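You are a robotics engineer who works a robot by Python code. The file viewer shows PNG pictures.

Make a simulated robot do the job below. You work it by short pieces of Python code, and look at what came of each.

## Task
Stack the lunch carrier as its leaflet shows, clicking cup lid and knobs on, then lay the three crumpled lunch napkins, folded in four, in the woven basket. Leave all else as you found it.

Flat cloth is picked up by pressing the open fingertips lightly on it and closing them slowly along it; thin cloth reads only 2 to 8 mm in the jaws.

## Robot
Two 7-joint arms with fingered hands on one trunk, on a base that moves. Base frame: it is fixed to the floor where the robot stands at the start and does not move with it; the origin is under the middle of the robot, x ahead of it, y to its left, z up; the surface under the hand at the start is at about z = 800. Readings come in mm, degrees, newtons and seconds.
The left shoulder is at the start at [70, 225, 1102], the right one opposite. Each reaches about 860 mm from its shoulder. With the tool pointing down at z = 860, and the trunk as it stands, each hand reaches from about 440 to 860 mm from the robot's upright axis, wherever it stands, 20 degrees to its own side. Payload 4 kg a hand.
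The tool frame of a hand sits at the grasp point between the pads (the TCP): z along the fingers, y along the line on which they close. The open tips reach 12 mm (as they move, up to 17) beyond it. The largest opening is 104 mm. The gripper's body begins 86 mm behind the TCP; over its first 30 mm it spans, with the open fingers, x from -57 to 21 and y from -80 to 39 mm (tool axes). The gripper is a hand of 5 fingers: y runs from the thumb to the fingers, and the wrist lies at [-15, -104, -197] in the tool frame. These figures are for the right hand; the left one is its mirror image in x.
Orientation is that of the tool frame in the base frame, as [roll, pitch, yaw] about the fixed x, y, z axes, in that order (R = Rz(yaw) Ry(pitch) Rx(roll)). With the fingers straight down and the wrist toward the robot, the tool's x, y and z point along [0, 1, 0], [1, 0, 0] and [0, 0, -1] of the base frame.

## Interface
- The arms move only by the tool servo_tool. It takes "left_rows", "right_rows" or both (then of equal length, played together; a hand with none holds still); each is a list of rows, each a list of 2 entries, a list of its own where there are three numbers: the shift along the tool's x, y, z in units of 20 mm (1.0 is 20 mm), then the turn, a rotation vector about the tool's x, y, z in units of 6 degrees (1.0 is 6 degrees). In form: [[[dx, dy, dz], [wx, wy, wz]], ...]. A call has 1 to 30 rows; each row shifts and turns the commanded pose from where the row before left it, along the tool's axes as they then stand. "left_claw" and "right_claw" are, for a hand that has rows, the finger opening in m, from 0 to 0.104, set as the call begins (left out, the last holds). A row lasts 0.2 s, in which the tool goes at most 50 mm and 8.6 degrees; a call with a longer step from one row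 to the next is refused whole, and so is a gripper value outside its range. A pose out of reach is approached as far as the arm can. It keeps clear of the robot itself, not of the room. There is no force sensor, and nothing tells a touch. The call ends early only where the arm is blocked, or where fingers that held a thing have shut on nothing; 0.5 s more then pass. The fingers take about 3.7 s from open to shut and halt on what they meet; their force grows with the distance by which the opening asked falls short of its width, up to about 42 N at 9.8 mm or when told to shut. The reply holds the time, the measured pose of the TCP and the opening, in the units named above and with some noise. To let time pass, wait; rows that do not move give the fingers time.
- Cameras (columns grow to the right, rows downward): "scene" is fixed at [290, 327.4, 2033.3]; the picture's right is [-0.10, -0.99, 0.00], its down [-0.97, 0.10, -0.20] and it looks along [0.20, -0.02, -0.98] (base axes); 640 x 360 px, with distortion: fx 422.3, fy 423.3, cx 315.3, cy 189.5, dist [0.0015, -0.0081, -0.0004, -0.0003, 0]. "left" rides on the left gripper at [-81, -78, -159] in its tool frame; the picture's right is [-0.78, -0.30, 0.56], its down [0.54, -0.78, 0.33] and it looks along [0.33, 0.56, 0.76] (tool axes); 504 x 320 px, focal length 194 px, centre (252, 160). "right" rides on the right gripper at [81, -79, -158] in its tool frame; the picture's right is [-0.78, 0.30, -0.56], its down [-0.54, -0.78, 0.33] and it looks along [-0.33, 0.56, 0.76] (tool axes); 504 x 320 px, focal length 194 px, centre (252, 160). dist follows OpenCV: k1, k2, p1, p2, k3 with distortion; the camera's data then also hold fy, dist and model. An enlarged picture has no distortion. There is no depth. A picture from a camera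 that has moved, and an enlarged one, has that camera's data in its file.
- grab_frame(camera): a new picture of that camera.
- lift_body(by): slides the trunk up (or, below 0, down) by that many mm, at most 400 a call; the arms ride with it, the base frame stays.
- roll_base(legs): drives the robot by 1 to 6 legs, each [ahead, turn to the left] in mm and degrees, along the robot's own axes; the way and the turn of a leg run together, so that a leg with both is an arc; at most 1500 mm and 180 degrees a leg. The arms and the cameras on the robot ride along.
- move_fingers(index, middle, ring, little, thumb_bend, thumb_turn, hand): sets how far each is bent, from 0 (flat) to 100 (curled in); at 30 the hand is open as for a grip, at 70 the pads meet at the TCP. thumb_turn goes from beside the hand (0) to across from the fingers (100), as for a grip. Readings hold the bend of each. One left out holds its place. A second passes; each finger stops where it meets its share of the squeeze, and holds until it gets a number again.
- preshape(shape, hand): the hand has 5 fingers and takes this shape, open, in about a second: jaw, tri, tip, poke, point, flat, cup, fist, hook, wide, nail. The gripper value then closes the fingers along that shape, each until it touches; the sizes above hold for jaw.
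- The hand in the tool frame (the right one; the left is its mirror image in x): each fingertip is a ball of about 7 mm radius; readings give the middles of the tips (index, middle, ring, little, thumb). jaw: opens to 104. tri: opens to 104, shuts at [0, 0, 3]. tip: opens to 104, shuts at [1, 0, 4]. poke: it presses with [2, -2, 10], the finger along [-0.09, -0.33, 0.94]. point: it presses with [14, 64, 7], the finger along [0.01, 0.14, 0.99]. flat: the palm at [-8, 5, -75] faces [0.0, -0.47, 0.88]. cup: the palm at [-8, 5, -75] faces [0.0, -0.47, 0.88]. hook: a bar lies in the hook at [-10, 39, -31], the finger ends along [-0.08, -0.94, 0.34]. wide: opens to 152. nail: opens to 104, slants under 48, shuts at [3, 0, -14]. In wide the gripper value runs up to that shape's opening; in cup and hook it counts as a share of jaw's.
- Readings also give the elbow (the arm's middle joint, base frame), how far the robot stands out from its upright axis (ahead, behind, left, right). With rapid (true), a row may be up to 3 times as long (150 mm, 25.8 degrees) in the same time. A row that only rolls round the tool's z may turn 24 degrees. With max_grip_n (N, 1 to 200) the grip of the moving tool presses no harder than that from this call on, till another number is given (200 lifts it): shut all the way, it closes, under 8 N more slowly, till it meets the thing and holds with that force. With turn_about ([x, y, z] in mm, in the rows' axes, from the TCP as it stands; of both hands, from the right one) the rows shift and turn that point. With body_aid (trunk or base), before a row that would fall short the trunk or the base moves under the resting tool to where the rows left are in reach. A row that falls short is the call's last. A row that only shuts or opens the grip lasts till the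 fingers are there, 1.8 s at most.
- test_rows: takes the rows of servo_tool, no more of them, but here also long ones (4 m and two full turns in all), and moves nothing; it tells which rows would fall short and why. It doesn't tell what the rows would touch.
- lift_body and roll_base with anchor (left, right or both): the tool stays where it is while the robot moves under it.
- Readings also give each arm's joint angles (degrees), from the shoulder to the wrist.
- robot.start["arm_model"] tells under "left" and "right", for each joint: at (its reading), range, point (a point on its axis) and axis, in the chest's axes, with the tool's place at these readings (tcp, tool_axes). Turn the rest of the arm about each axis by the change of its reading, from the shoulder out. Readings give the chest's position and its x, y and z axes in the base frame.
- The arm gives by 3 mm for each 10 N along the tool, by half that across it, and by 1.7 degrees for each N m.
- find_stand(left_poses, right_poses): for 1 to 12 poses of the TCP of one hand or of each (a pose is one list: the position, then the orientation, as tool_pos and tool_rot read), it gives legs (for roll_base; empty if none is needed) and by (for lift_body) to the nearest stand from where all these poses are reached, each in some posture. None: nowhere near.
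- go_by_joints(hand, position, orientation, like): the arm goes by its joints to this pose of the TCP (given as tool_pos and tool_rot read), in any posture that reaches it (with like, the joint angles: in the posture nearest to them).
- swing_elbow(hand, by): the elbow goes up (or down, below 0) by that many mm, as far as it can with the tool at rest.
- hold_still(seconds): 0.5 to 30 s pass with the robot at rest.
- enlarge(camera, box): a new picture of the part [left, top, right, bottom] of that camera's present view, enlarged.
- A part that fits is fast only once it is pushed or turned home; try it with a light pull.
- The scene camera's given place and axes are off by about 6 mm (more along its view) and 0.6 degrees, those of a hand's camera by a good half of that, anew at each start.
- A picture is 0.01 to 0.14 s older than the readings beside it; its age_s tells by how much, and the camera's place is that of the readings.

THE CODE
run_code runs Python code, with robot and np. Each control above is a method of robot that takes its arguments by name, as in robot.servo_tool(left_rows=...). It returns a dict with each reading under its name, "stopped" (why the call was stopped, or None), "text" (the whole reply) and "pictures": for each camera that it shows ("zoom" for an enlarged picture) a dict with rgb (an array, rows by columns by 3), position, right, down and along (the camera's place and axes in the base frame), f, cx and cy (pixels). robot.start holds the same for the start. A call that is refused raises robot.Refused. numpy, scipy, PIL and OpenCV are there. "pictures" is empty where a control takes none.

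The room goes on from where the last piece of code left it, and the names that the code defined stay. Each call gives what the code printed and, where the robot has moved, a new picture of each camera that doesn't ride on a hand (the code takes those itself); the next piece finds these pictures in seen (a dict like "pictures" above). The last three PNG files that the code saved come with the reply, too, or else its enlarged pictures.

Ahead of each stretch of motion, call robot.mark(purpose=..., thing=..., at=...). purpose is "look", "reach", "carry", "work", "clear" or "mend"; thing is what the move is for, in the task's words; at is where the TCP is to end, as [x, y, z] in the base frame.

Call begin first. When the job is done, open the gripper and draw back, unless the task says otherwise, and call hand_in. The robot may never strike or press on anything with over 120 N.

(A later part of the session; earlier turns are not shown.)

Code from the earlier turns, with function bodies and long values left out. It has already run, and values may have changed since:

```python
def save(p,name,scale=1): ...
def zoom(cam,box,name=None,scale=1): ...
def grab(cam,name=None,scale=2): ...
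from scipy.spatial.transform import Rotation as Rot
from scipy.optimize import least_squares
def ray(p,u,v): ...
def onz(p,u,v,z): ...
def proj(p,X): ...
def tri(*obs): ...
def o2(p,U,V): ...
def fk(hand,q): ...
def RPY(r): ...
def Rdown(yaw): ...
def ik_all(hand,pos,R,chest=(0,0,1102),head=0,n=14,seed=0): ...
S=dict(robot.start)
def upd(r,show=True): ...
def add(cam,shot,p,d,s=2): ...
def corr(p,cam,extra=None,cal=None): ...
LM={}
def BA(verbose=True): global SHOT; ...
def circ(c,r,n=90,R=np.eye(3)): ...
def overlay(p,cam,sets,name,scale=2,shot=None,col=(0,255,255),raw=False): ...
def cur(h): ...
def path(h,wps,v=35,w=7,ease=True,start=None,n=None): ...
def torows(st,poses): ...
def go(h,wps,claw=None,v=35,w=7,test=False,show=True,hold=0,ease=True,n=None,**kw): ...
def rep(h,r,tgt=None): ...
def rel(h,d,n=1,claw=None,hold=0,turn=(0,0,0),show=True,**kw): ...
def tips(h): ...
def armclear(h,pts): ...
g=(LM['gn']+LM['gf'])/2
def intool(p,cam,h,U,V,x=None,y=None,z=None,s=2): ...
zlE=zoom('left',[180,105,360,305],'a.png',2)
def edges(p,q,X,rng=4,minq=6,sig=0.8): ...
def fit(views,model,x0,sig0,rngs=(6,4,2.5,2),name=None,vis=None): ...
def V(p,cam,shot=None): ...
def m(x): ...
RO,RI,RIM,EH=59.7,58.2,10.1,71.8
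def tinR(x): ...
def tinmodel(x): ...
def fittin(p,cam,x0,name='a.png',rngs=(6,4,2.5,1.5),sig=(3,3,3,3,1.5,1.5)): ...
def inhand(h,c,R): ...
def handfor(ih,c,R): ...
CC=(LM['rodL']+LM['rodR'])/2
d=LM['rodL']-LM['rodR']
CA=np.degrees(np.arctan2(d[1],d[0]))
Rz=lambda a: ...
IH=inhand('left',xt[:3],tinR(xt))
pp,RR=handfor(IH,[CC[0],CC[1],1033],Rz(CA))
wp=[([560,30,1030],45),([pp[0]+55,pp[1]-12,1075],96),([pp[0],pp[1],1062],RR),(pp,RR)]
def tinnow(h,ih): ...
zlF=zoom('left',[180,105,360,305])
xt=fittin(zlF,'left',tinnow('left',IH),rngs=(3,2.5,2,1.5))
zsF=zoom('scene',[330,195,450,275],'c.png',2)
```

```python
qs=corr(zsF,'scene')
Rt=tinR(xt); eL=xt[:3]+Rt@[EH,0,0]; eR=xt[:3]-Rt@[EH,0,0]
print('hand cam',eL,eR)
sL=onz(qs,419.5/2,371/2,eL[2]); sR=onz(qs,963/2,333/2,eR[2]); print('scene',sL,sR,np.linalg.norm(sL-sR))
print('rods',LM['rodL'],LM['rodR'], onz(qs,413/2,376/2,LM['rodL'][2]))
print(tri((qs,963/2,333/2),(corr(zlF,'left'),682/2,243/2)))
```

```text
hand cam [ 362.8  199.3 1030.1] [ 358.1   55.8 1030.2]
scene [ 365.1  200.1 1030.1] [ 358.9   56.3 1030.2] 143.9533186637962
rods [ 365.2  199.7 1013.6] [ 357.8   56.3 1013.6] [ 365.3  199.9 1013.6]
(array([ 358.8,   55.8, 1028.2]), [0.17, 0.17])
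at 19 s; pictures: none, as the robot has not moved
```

```python
r=rel('left',[-0.5,0,-4],turn=(0,0,-0.45),show=False)
r=rel('left',[0,0,-32],n=5)
zlF=zoom('left',[180,105,360,305])
xt2=fittin(zlF,'left',tinnow('left',inhand('left',xt[:3]+[-.5,0,-36],tinR(xt))),rngs=(3,2.5,2,1.5))
zsF=zoom('scene',[330,195,450,275],'c.png',2)
```

```text
left t 20.6 stopped None pos [358.3, 126.9, 986.8] rot [-179.3, 0.4, 108.1] open 117.0 err None 
  q [113.0, 35.3, -114.8, 138.1, 62.4, -87.0, 123.1] elb [276.0, 401.0, 1295.0] chest [-54.7, 0.0, 1193.3]
  >> ["left joints allow a turn about the tool's z of: [270.0, -60.0]"]
fit [360.35 127.69 993.92  87.53   1.46  -0.06] sd [0.08 0.08 0.17 0.08 0.17 0.16] n 124 inl 115
at 21 s; pictures: scene, a.png, c.png
```

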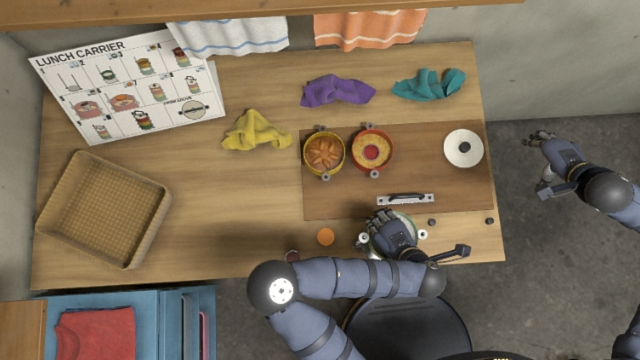

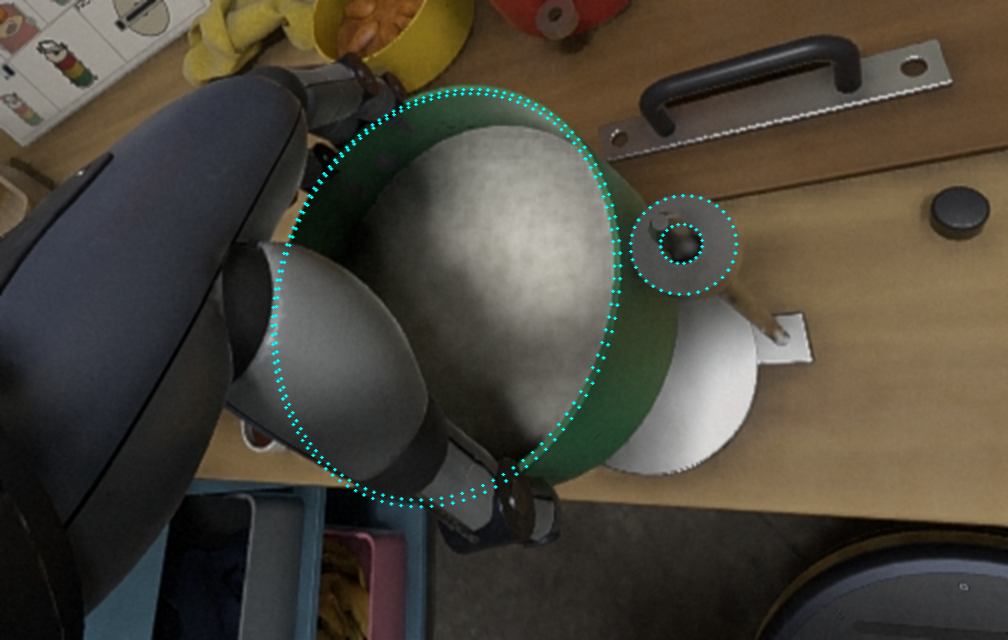

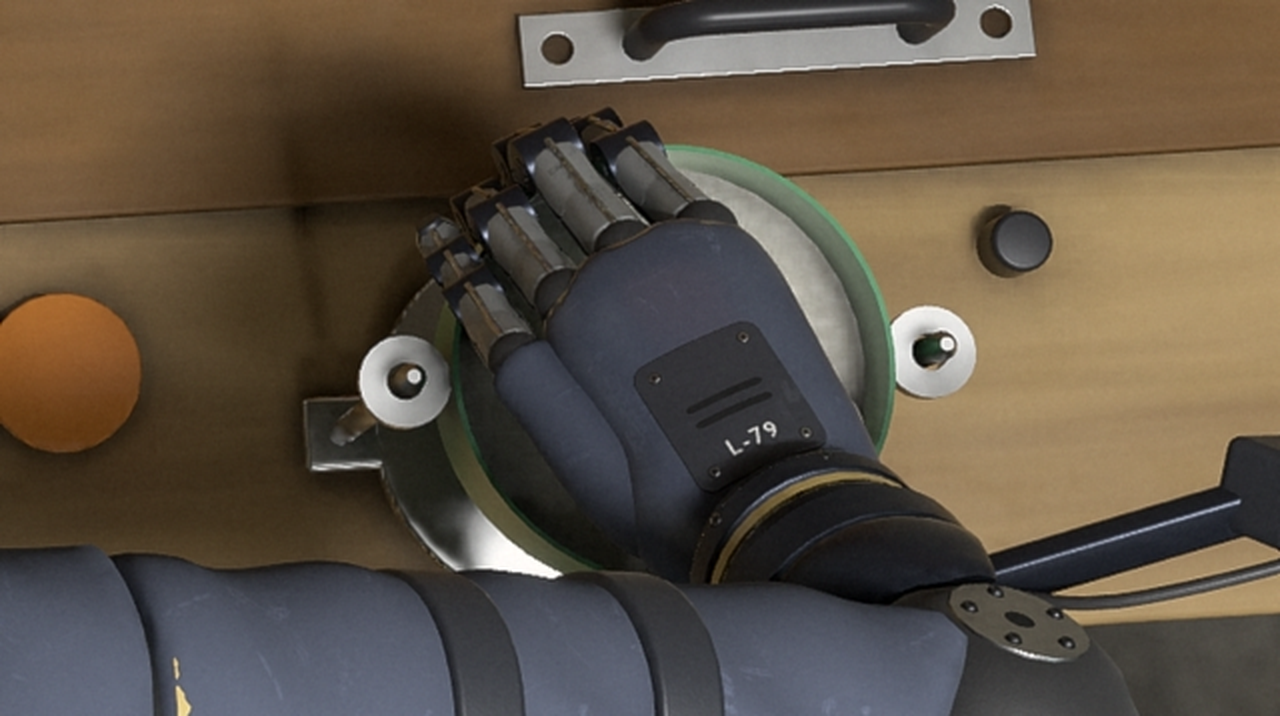

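```python
IH=inhand('left',xt2[:3],tinR(xt2))
p,R=cur('left')
r=go('left',[(p+[0,0,-128],R)],v=20)
print(S['left_fingertips'],armclear('left',[LM['rodL'],LM['rodR']]))
zlF=zoom('left',[180,105,360,305])
xt3=fittin(zlF,'left',tinnow('left',IH),rngs=(3,2.5,2,1.5)); print(tinnow('left',IH))
zsF=zoom('scene',[330,195,450,275],'c.png',2)
```

```text
left t 22.6 stopped None pos [358.6, 126.6, 859.6] rot [-179.3, 0.4, 108.1] open 116.2 err [ 0.3 -0.3  0.8] 
  q [95.9, 29.9, -126.9, 131.6, 39.8, -84.2, 132.6] elb [309.0, 375.0, 1212.0] chest [-54.7, 0.2, 1193.2]
  >> ["left joints allow a turn about the tool's z of: [70.0, -60.0]"]
[[-6.0, 68.9, -4.3], [11.4, 66.1, 1.6], [28.2, 61.8, 0.1], [43.2, 59.7, -21.3], [-0.9, -61.5, -0.5]] [128, 123]
fit [360.82 127.45 866.1   87.24   0.55   0.3 ] sd [0.08 0.09 0.18 0.1  0.22 0.18] n 115 inl 102
[360.7 127.4 866.7  87.5   1.5  -0.1]
at 23 s; pictures: scene, a.png, c.png
```

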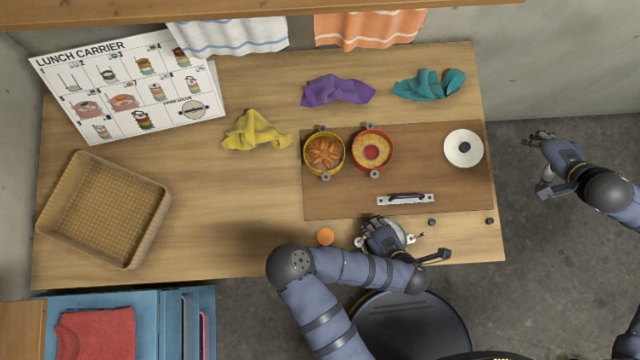

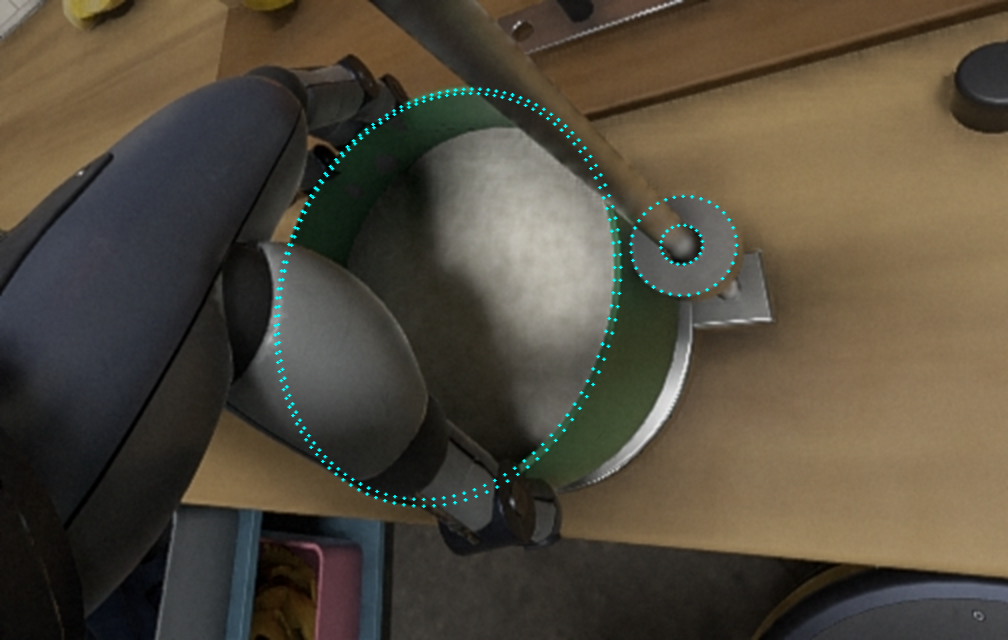

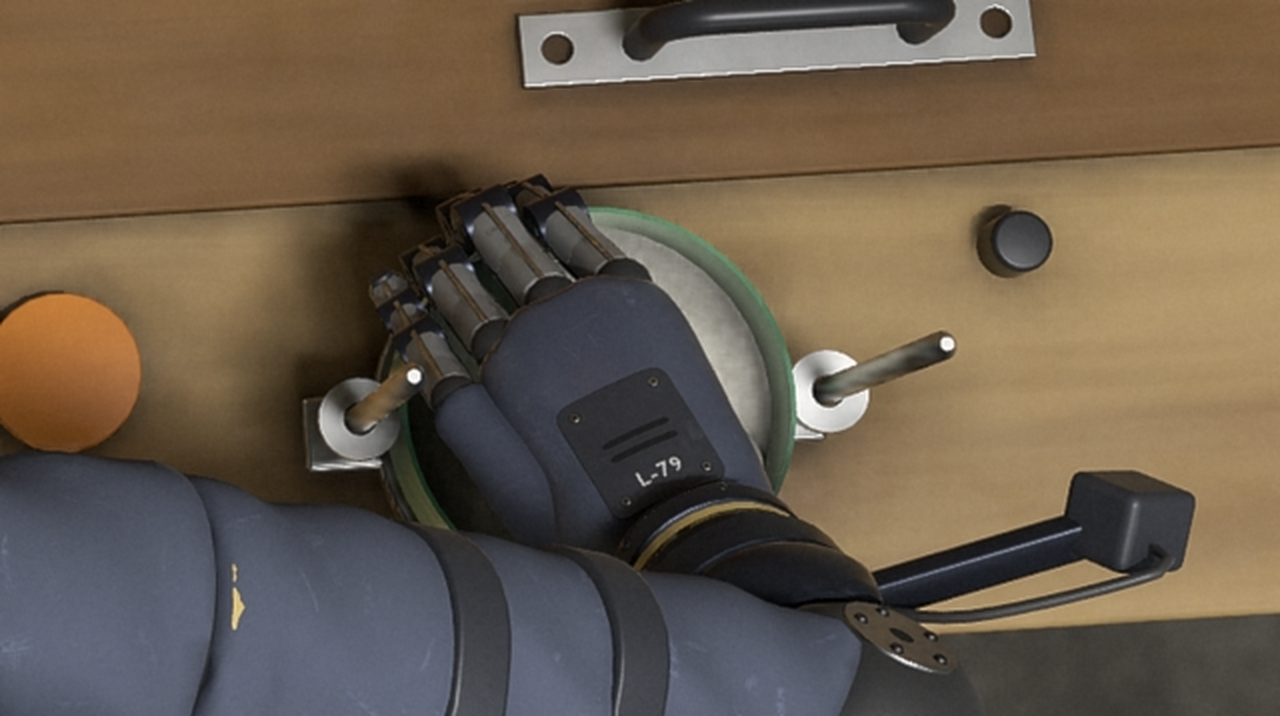

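```python
IH=inhand('left',xt3[:3],tinR(xt3))
r=rel('left',[0,0,-8],n=3)
zlF=zoom('left',[180,105,360,305])
xt4=fittin(zlF,'left',tinnow('left',IH),rngs=(3,2.5,2,1.5)); print(tinnow('left',IH))
```

```text
left t 23.6 stopped None pos [358.6, 126.6, 851.4] rot [-179.3, 0.4, 108.1] open 117.4 err None 
  q [92.1, 31.2, -124.6, 130.8, 37.6, -85.9, 130.7] elb [306.0, 382.0, 1193.0] chest [-54.6, 0.1, 1193.3]
  >> ["left joints allow a turn about the tool's z of: [70.0, -60.0]"]
fit [360.72 127.43 857.85  87.26   0.63   0.52] sd [0.08 0.09 0.18 0.1  0.21 0.18] n 117 inl 104
[360.8 127.4 857.9  87.2   0.6   0.3]
at 24 s; pictures: scene, a.png
```

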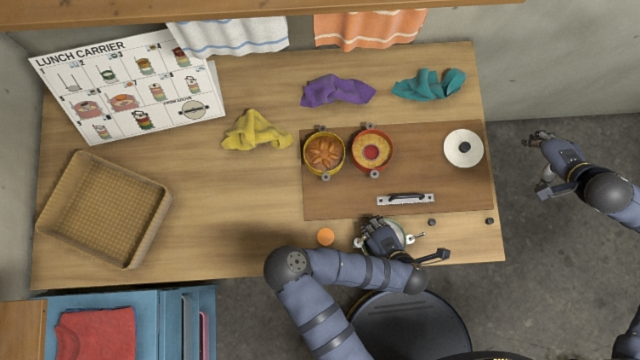

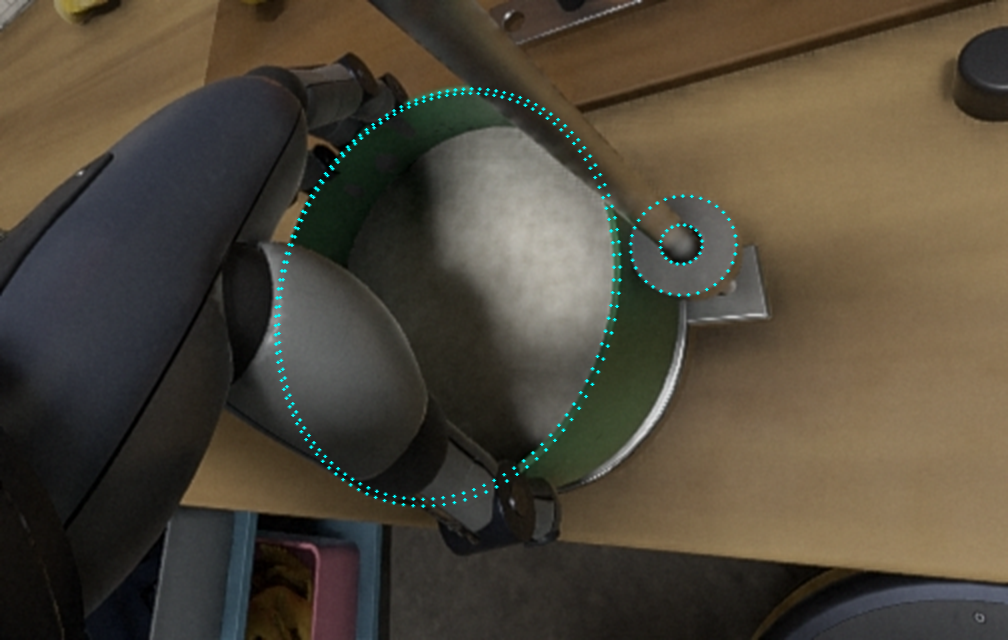

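```python
r=rel('left',[0,0,-4],n=2)
zlF=zoom('left',[180,105,360,305])
xt4=fittin(zlF,'left',tinnow('left',IH),rngs=(3,2.5,2,1.5)); print(tinnow('left',IH))
```

```text
left t 24.3 stopped None pos [359.3, 125.9, 850.2] rot [-179.3, 0.4, 108.1] open 117.0 err None 
  q [91.8, 31.1, -124.6, 130.5, 37.5, -85.8, 130.7] elb [306.0, 381.0, 1192.0] chest [-54.9, -0.2, 1193.5]
  >> ["left joints allow a turn about the tool's z of: [80.0, -60.0]"]
fit [361.88 126.71 857.    87.51   1.28  -0.64] sd [0.09 0.09 0.17 0.09 0.19 0.16] n 112 inl 98
[361.5 126.7 856.7  87.2   0.6   0.3]
at 24 s; pictures: scene, a.png
```

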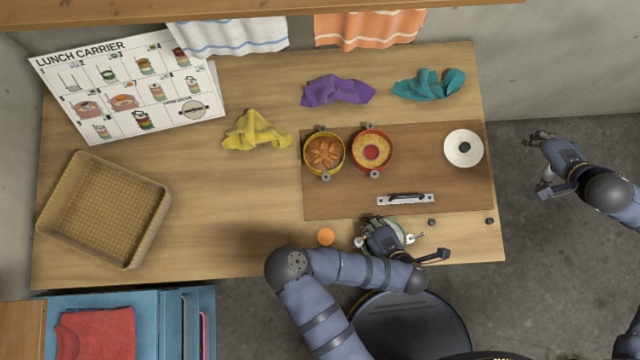

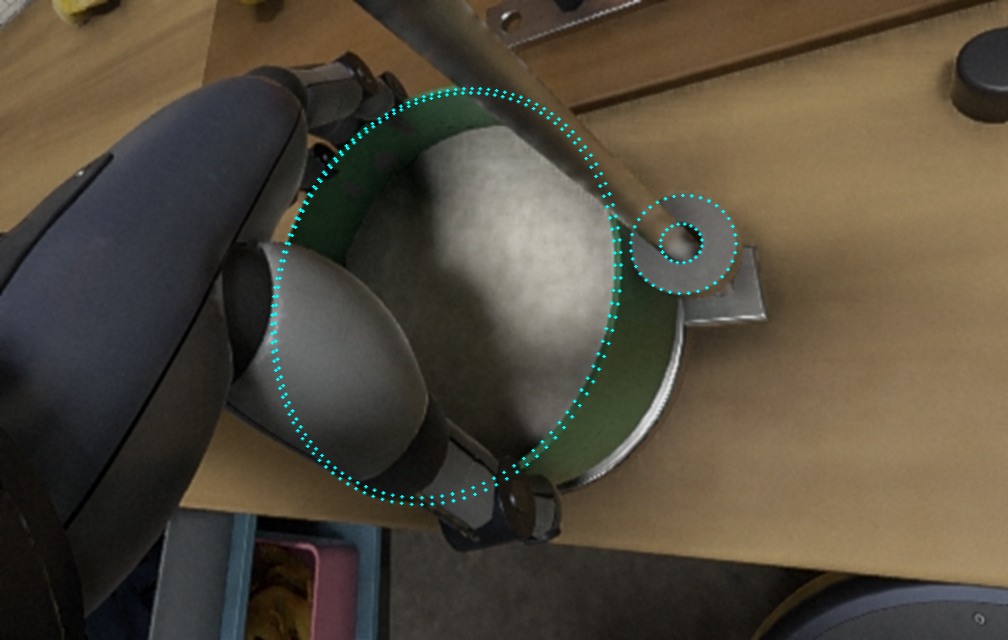

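```python
robot.mark(purpose="clear",thing="green tin",at=[359,126,1010])
r=rel('left',[0,0,2.5],n=1,claw=136,hold=2)
print(S['left_fingertips'])
p,R=cur('left'); y=(LM['yn']+LM['yf'])/2
Ry=Rdown(22); py=y-Ry@[1.5,0,0]
robot.mark(purpose="reach",thing="yellow tin",at=[float(py[0]),float(py[1]),848])
r=go('left',[(p+[0,0,50],R),(p+[0,0,160],R),(p+[70,25,185],92),([580,240,985],40),([py[0],py[1],895],22)],v=36,w=7,claw=133)
print(S['left_fingertips'])
zlG=zoom('left',[180,105,360,305])
yaw=np.degrees(np.arctan2(*(LM['yf']-LM['yn'])[[1,0]]))
xy=fittin(zlG,'left',[y[0],y[1],y[2],yaw,0,0],rngs=(3,2.5,2,1.5),sig=(3,3,3,3,.1,.1)); print(y,yaw)
zsG=zoom('scene',[330,195,450,275],'c.png',2)
```

```text
left t 25.4 stopped None pos [358.5, 126.9, 849.9] rot [-179.3, 0.4, 108.1] open 138.8 err None 
  q [91.8, 31.3, -124.7, 130.7, 37.3, -85.7, 130.7] elb [306.0, 382.0, 1191.0] chest [-55.1, 0.0, 1193.4]
  >> ["left joints allow a turn about the tool's z of: [70.0, -60.0]"]
[[-5.1, 79.1, -12.4], [10.9, 75.9, -6.4], [28.1, 75.7, -9.6], [41.6, 65.1, -26.2], [-0.9, -75.5, -6.8]]
left t 29.9 stopped None pos [628.9, 262.9, 895.8] rot [179.7, 0.0, 22.1] open 132.6 err [-0.5 -0.2  0.8] 
  q [81.4, 33.2, -93.1, 41.1, 126.9, -63.6, -71.7] elb [298.0, 389.0, 1149.0] chest [-55.2, 0.1, 1192.7]
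  >> ["left joints allow a turn about the tool's z of: [10.0, -40.0]"]
[[-6.0, 73.1, -6.3], [11.3, 74.4, -5.9], [28.2, 74.0, -9.5], [42.8, 68.2, -26.7], [0.3, -74.3, -6.4]]
fit [631.95 263.98 855.83  -3.52  -1.87   1.08] sd [0.1  0.1  0.25 0.07 0.24 0.18] n 141 inl 139
[630.8 263.7 857.3] -3.242692112020432
at 30 s; pictures: scene, a.png, c.png
```

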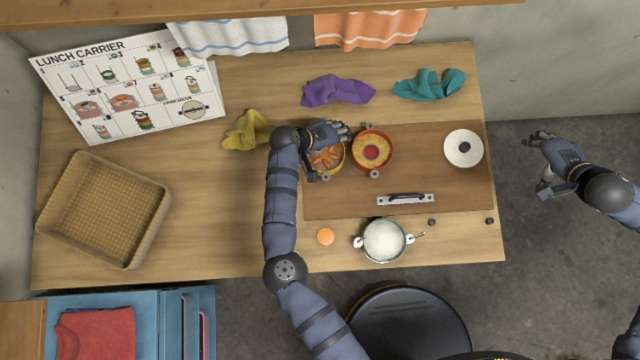

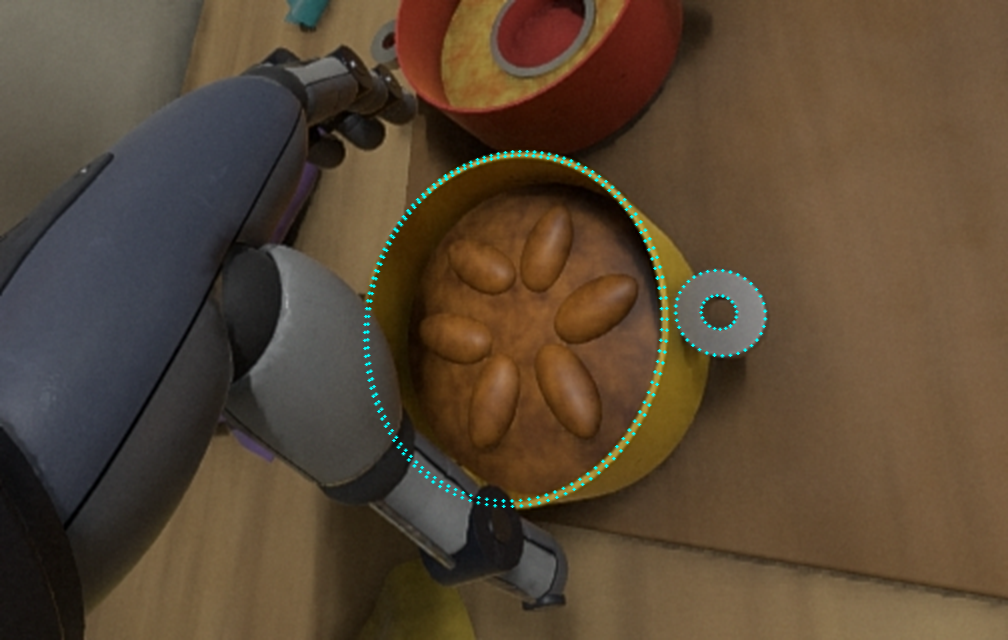

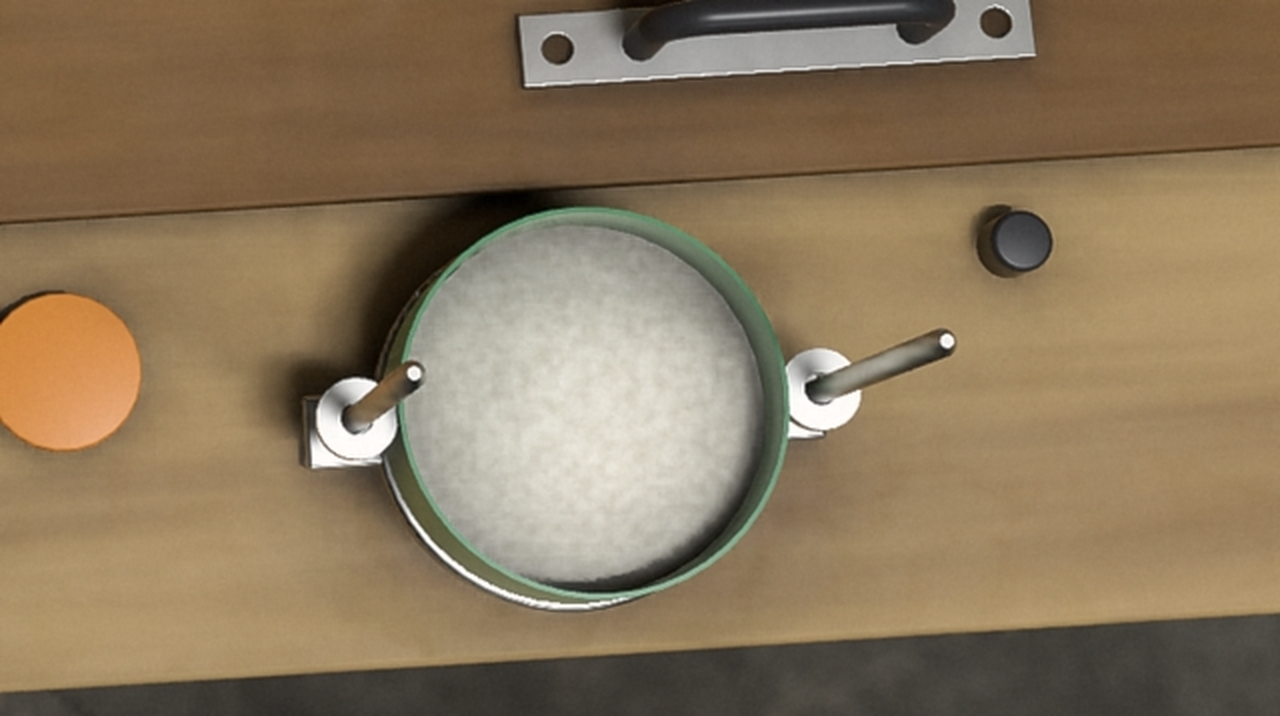

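```python
def fit(views,model,x0,sig0,rngs=(6,4,2.5,2),name=None,vis=None,minq=6):
    x=np.array(x0,float);x0=x.copy()
    for rng in rngs:
        E=[]
        for vi,(p,q) in enumerate(views):
            for ci,X in enumerate(model(x)):
                e=edges(p,q,X,rng,minq)
                if vis: e=[k for k in e if vis(vi,ci,k[0],k[1])]
                if e: E.append((vi,ci,np.array([k[0] for k in e]),np.array([k[1] for k in e]),np.array([k[2] for k in e])))
        def f(x):
            C=model(x)
            r=np.concatenate([((proj(views[vi][1],C[ci][I])-P)*N).sum(1)/.5 for vi,ci,I,P,N in E])
            return np.r_[np.sign(r)*1.5*np.sqrt(np.log1p((r/1.5)**2)),(x-x0)/sig0]
        s=least_squares(f,x);x=s.x
    n=len(s.fun)-len(x); sd=np.sqrt(np.diag(np.linalg.pinv(s.jac.T@s.jac)))
    with np.printoptions(precision=2): print('fit',x,'sd',sd,'n',n,'inl',int((np.abs(s.fun[:n])<1.3).sum()))
    if name:
        for vi,nm in enumerate([name] if isinstance(name,str) else name):
            if nm: overlay(views[vi][1],None,model(x),nm,raw=True)
    return x
qs=corr(zsG,'scene'); RODZ=LM['rodL'][2]
rodL=onz(qs,413.5/2,373/2,RODZ); rodR=onz(qs,947/2,341.5/2,RODZ); print(rodL,rodR)
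r=go('left',[([py[0]+.5,py[1]+.5,847.5],22)],v=15)
r=rel('left',[0,0,0],claw=100,hold=5,max_grip_n=28)
print(S['left_fingertips'],S['left_bend'])
robot.mark(purpose="carry",thing="yellow tin",at=[361,128,905])
p,R=cur('left')
r=go('left',[(p+[0,0,65],R)],v=18)
zlE=zoom('left',[180,105,360,305])
xt=fittin(zlE,'left',[y[0]+1,y[1]-1,y[2]+63,-2.5,0,0],rngs=(6,5,3,2.5,2,1.5))
```

```text
[ 366.1  199.6 1013.6] [ 358.3   56.4 1013.6]
left t 31.3 stopped None pos [630.3, 263.7, 847.1] rot [-179.8, -0.2, 22.1] open 132.6 err [ 0.4  0.1 -0.4] 
  q [76.1, 29.4, -90.8, 33.8, 126.5, -62.6, -77.0] elb [303.0, 369.0, 1121.0] chest [-55.1, 0.0, 1192.7]
  >> ["left joints allow a turn about the tool's z of: [10.0, -40.0]"]
left t 33.2 stopped None pos [629.8, 265.2, 849.3] rot [-179.7, -0.2, 22.0] open 118.2 err None 
  q [76.3, 29.5, -90.8, 33.9, 126.4, -62.8, -77.0] elb [303.0, 370.0, 1122.0] chest [-55.8, 0.2, 1192.7]
  >> ["left joints allow a turn about the tool's z of: [10.0, -40.0]"]
[[-6.6, 69.1, -4.1], [11.0, 65.2, -0.3], [28.3, 60.8, -0.9], [41.8, 56.1, -18.8], [-0.9, -63.8, -2.2]] [24.0, 27.0, 29.0, 31.0, 16.0, 97.0]
left t 35.5 stopped None pos [629.6, 264.3, 911.9] rot [-179.8, -0.1, 22.0] open 115.8 err [-0.2 -0.9 -2.4] 
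  q [82.8, 33.8, -92.6, 42.4, 125.5, -64.6, -70.0] elb [298.0, 392.0, 1158.0] chest [-54.4, 0.2, 1194.9]
  >> ["left joints allow a turn about the tool's z of: [10.0, -170.0]"]
fit [631.78 264.56 919.04  -0.95   1.71  -0.54] sd [0.08 0.09 0.17 0.07 0.15 0.14] n 127 inl 122
at 36 s; pictures: scene, a.png
```

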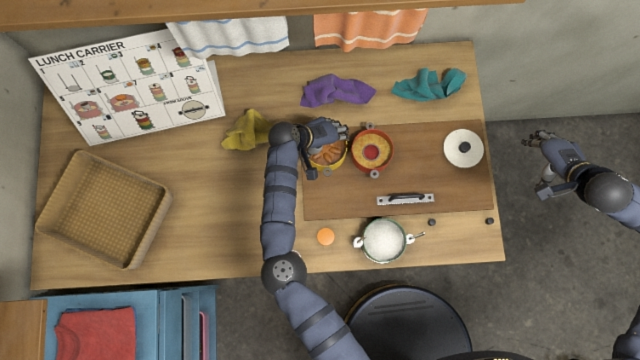

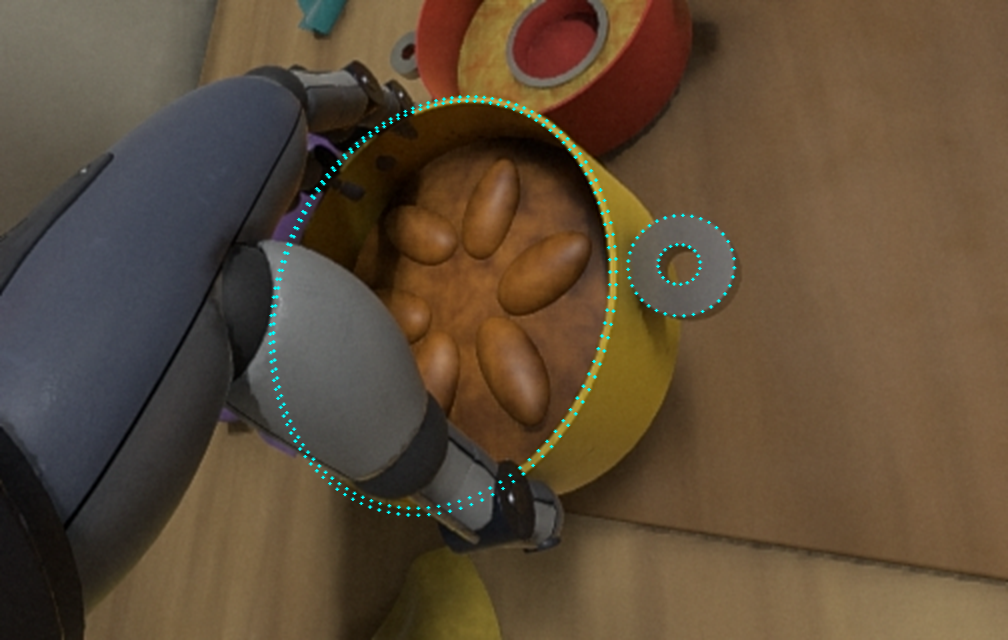

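```python
def rodframe():
    global CC,CA
    CC=(rodL+rodR)/2; d=rodL-rodR; CA=np.degrees(np.arctan2(d[1],d[0]))
rodframe()
IH=inhand('left',xt[:3],tinR(xt)); print(IH[0],IH[0]+IH[1]@[EH,0,0])
pp,RR=handfor(IH,[CC[0],CC[1],1033],Rz(CA))
wp=[([560,225,1025],48),([pp[0]+55,pp[1]+12,1076],96),([pp[0],pp[1],1063],RR),(pp,RR)]
r=go('left',wp,v=30,w=6)
def earcheck():
    global zlF,zsF,xt,IH
    zlF=zoom('left',[180,105,360,305])
    xt=fittin(zlF,'left',tinnow('left',IH),rngs=(3,2.5,2,1.5))
    IH=inhand('left',xt[:3],tinR(xt))
    zsF=zoom('scene',[330,195,450,275]); qs=corr(zsF,'scene')
    Rt=tinR(xt); eL=xt[:3]+Rt@[EH,0,0]; eR=xt[:3]-Rt@[EH,0,0]
    def m(x): return [circ([x[0],x[1],eL[2]-1],12.45,36),circ([x[2],x[3],eR[2]-1],12.45,36)]
    x=fit([(zsF,qs)],m,np.r_[eL[:2],eR[:2]],np.ones(4)*5,rngs=(7,5,3,2),name='c.png')
    dL=rodL[:2]-x[:2]; dR=rodR[:2]-x[2:]
    print('hand cam ears',eL,eR,'\nto rods (scene)',dL,dR,'(hand)',rodR[:2]-eR[:2])
    sh=(dL+dR)/2; th=np.degrees((dR[0]-dL[0])/(2*EH)); print('shift',sh,'turn',th)
    return sh,th
sh,th=earcheck()
```

```text
[ 2.1  0.6 -7.1] [68.2 28.6 -7.8]
left t 39.6 stopped None pos [362.1, 125.5, 1026.9] rot [178.9, 1.0, 109.6] open 115.4 err [-0.5 -0.2  1. ] 
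  q [121.6, 34.4, -114.4, 137.8, 69.8, -86.1, 123.1] elb [260.0, 396.0, 1334.0] chest [-54.8, 0.0, 1192.6]
  >> ["left joints allow a turn about the tool's z of: [270.0, -100.0]"]
fit [ 362.23  127.52 1034.41   86.66    0.54    0.38] sd [0.1  0.09 0.17 0.07 0.15 0.14] n 122 inl 116
fit [368.63 200.77 358.98  57.07] sd [0.06 0.07 0.06 0.07] n 70 inl 67
hand cam ears [ 366.4  199.2 1033.9] [ 358.    55.8 1034.9] 
to rods (scene) [-2.6 -1.1] [-0.7 -0.7] (hand) [0.2 0.5]
shift [-1.6 -0.9] turn 0.7425455468064495
at 40 s; pictures: scene, a.png, c.png
```

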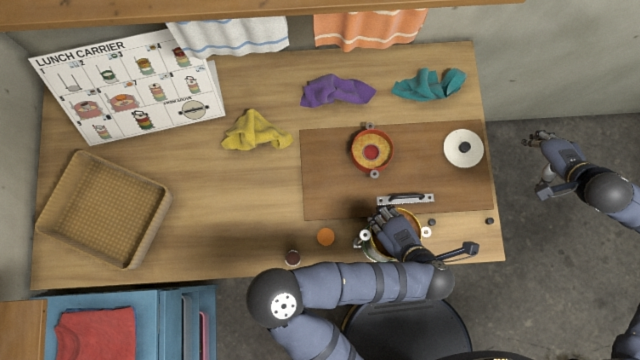

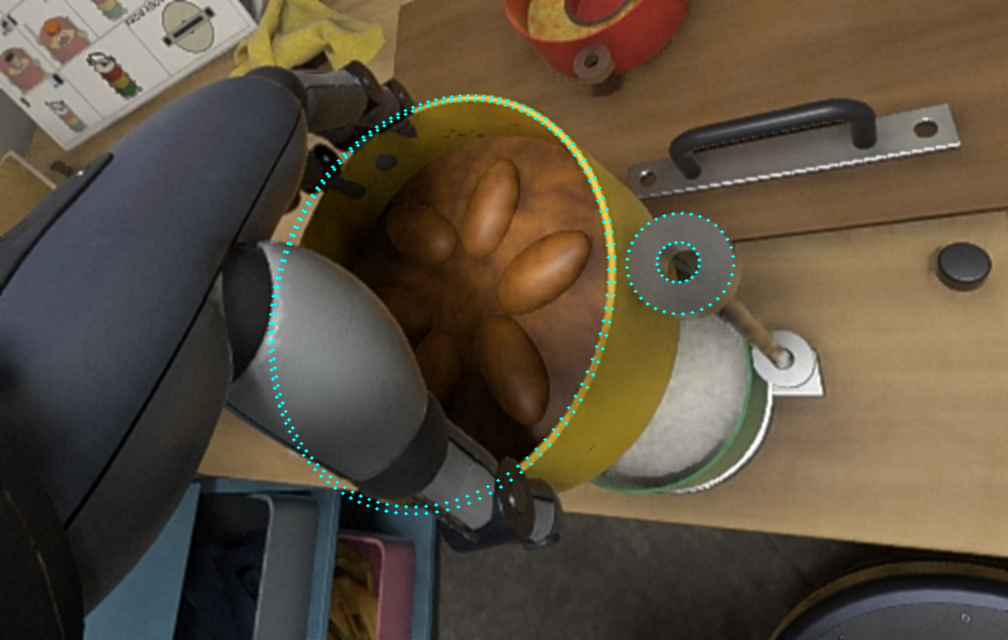

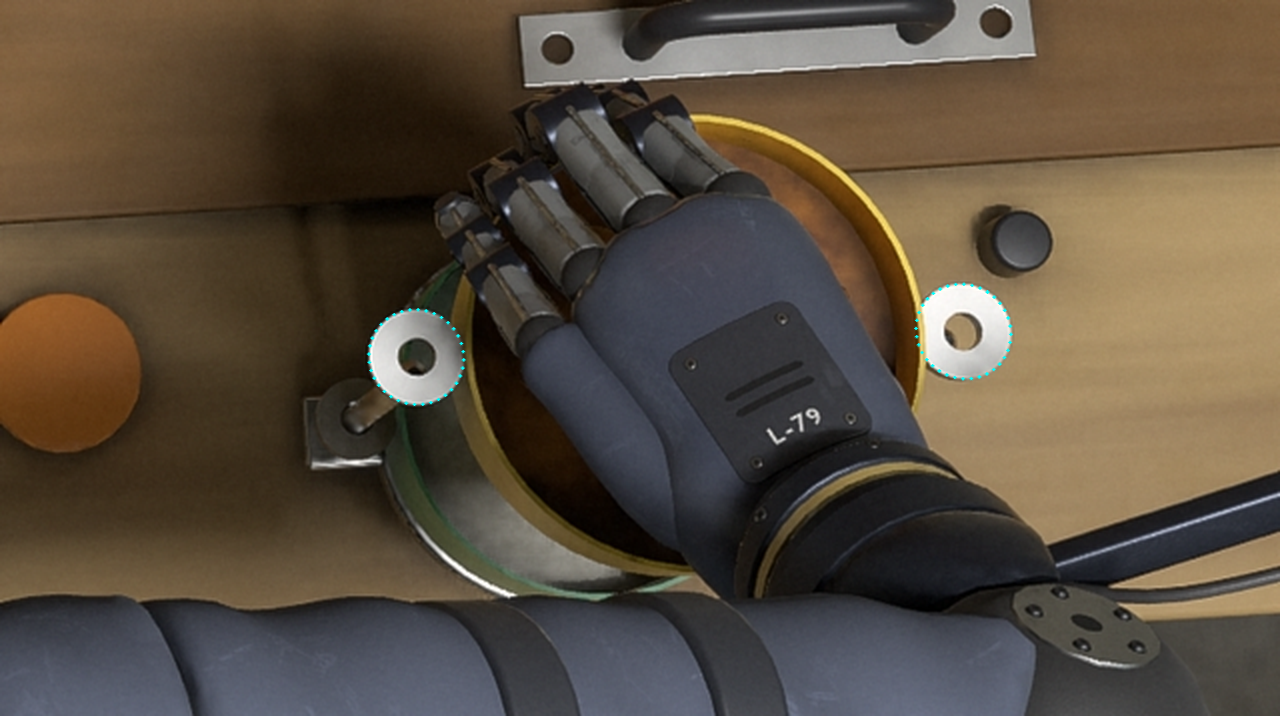

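```python
def slide(sh,th,dz,fast=20):
    p,R=cur('left'); R2=Rz(th)@R; p1=p+[sh[0],sh[1],-5]
    ps=[(p1,R2),(p1+[0,0,-4],R2)]+[(p1+[0,0,-4-6*k],R2) for k in range(1,5)]
    ps+=path('left',[(p+[sh[0],sh[1],dz],R2)],v=fast,start=ps[-1])
    r=robot.servo_tool(left_rows=torows((p,R),ps)); upd(r,False); rep('left',r,ps[-1][0])
def tinlook():
    global zlF,xt,zsF
    zlF=zoom('left',[180,105,360,305]); print('if rigid',tinnow('left',IH))
    xt=fittin(zlF,'left',tinnow('left',IH),rngs=(3,2.5,2,1.5)); zsF=zoom('scene',[330,195,450,275],'c.png',2)
slide([-1.5,-0.7],0.74,919-1034.4)
tinlook()
```

```text
left t 42.4 stopped None pos [361.4, 125.1, 910.9] rot [178.9, 1.0, 110.5] open 115.0 err [ 0.8  0.3 -0.6] 
  q [106.2, 28.1, -126.5, 135.3, 48.8, -84.6, 135.9] elb [305.0, 366.0, 1265.0] chest [-54.9, 0.0, 1192.9]
  >> ["left joints allow a turn about the tool's z of: [70.0, -50.0]"]
if rigid [361.5 127.1 918.4  87.6   0.5   0.4]
fit [361.05 127.2  917.45  87.51   0.66  -0.47] sd [0.08 0.08 0.16 0.08 0.17 0.14] n 98 inl 93
at 42 s; pictures: scene, a.png, c.png
```

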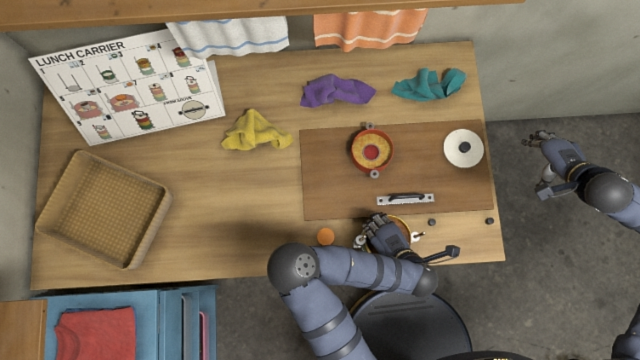

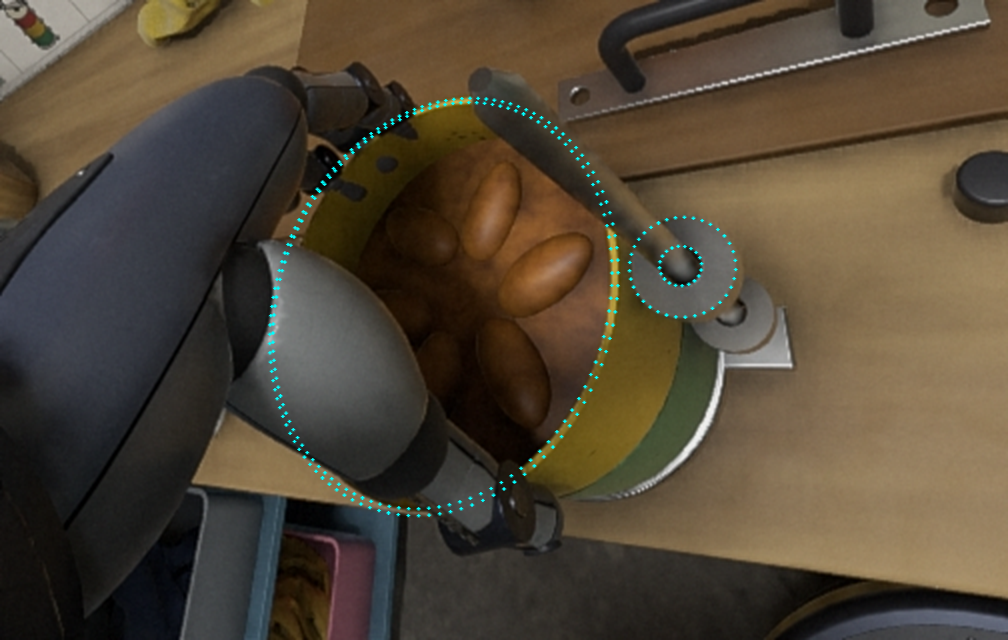

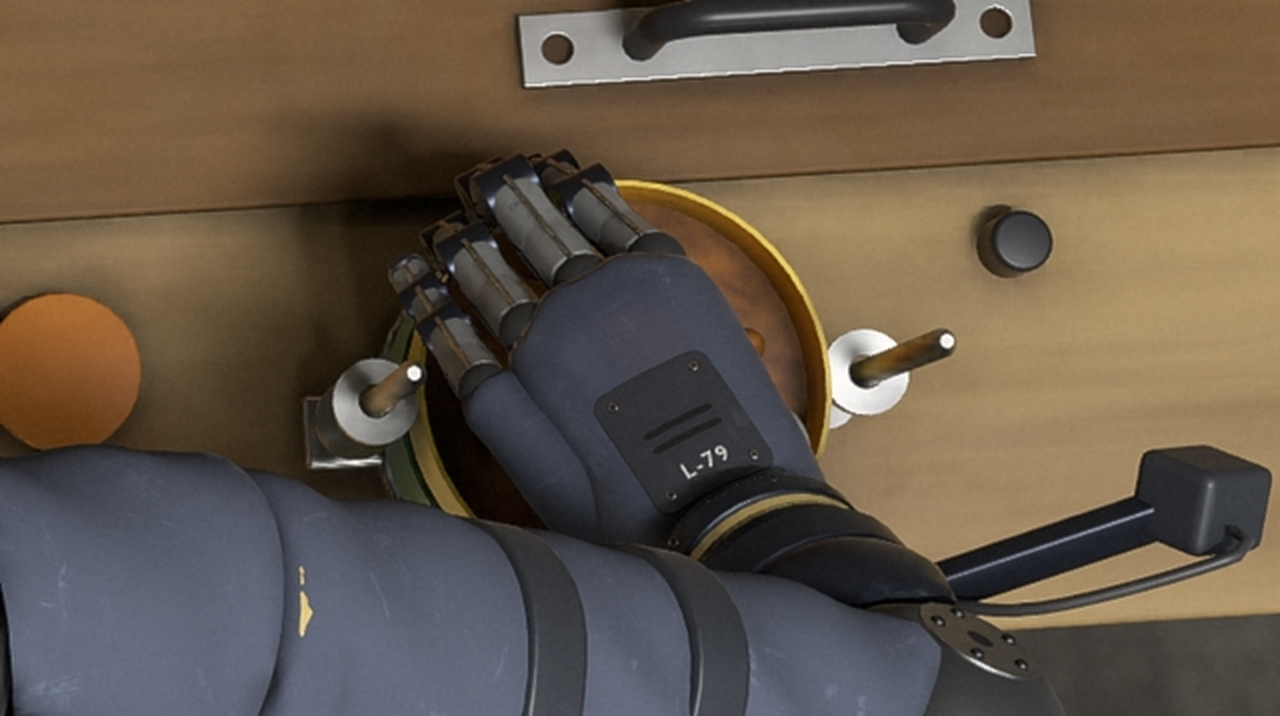

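```python
IH=inhand('left',xt[:3],tinR(xt))
r=rel('left',[0.5,0.3,-7.5],n=3)
tinlook()
```

```text
left t 43.4 stopped None pos [361.4, 125.3, 905.7] rot [178.8, 0.8, 110.5] open 115.0 err None 
  q [105.4, 27.8, -126.9, 134.9, 47.9, -84.9, 136.3] elb [307.0, 365.0, 1261.0] chest [-55.2, -0.2, 1193.0]
  >> ["left joints allow a turn about the tool's z of: [70.0, -50.0]"]
if rigid [361.  127.4 912.3  87.5   0.6  -0.7]
fit [361.05 127.34 911.8   87.26   0.95  -1.51] sd [0.08 0.08 0.16 0.08 0.17 0.15] n 100 inl 95
at 43 s; pictures: scene, a.png, c.png
```

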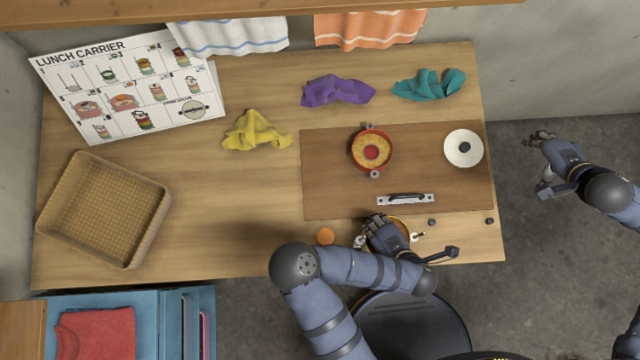

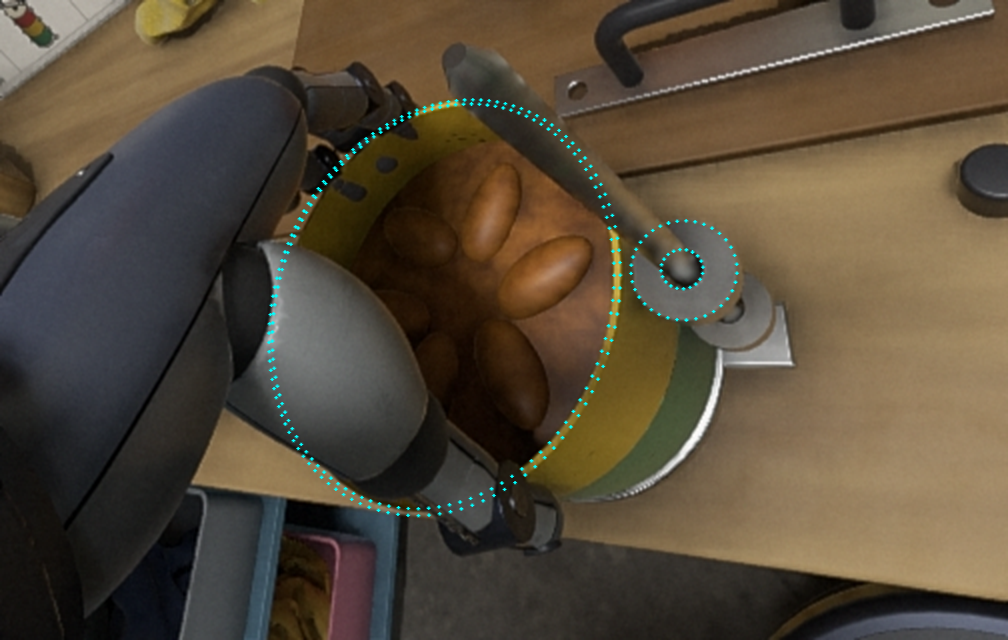

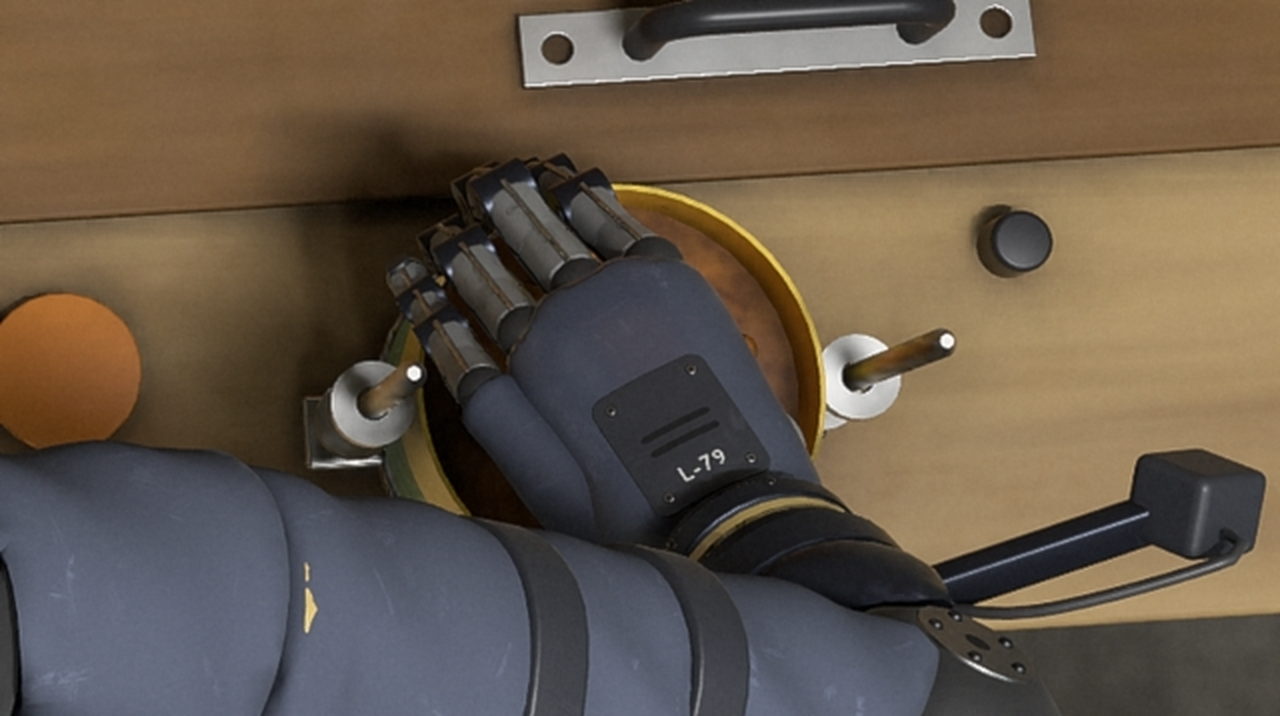

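```python
def scenetin(zs,z,x0,name='c.png',rim=True):
    qs=corr(zs,'scene')
    def m(x):
        R=Rz(x[2]);c=np.array([x[0],x[1],z]); return [circ(c+R@[EH,0,0],12.45,36),circ(c-R@[EH,0,0],12.45,36)]+([circ(c+[0,0,RIM],RO,100)] if rim else [])
    return fit([(zs,qs)],m,x0,np.array([3,3,3.]),rngs=(4,3,2,1.5),name=name)
a=scenetin(zsG,857,[362,127.5,87],'a.png')
for z in (910.5,912,913.5): b=scenetin(zsF,z,[362,127.5,87],'b.png')
print(CC,CA)
z=zoom('left',[270,170,350,270],'c.png',2)
```

```text
fit [362.88 127.27  87.12] sd [0.04 0.04 0.04] n 156 inl 156
fit [362.47 128.04  86.73] sd [0.04 0.04 0.04] n 111 inl 106
fit [362.36 128.32  86.74] sd [0.04 0.04 0.04] n 112 inl 105
fit [362.22 128.62  86.76] sd [0.05 0.05 0.04] n 110 inl 103
[ 362.2  128.  1013.6] 86.88968906245718
at 43 s; pictures: a.png, b.png, c.png
```

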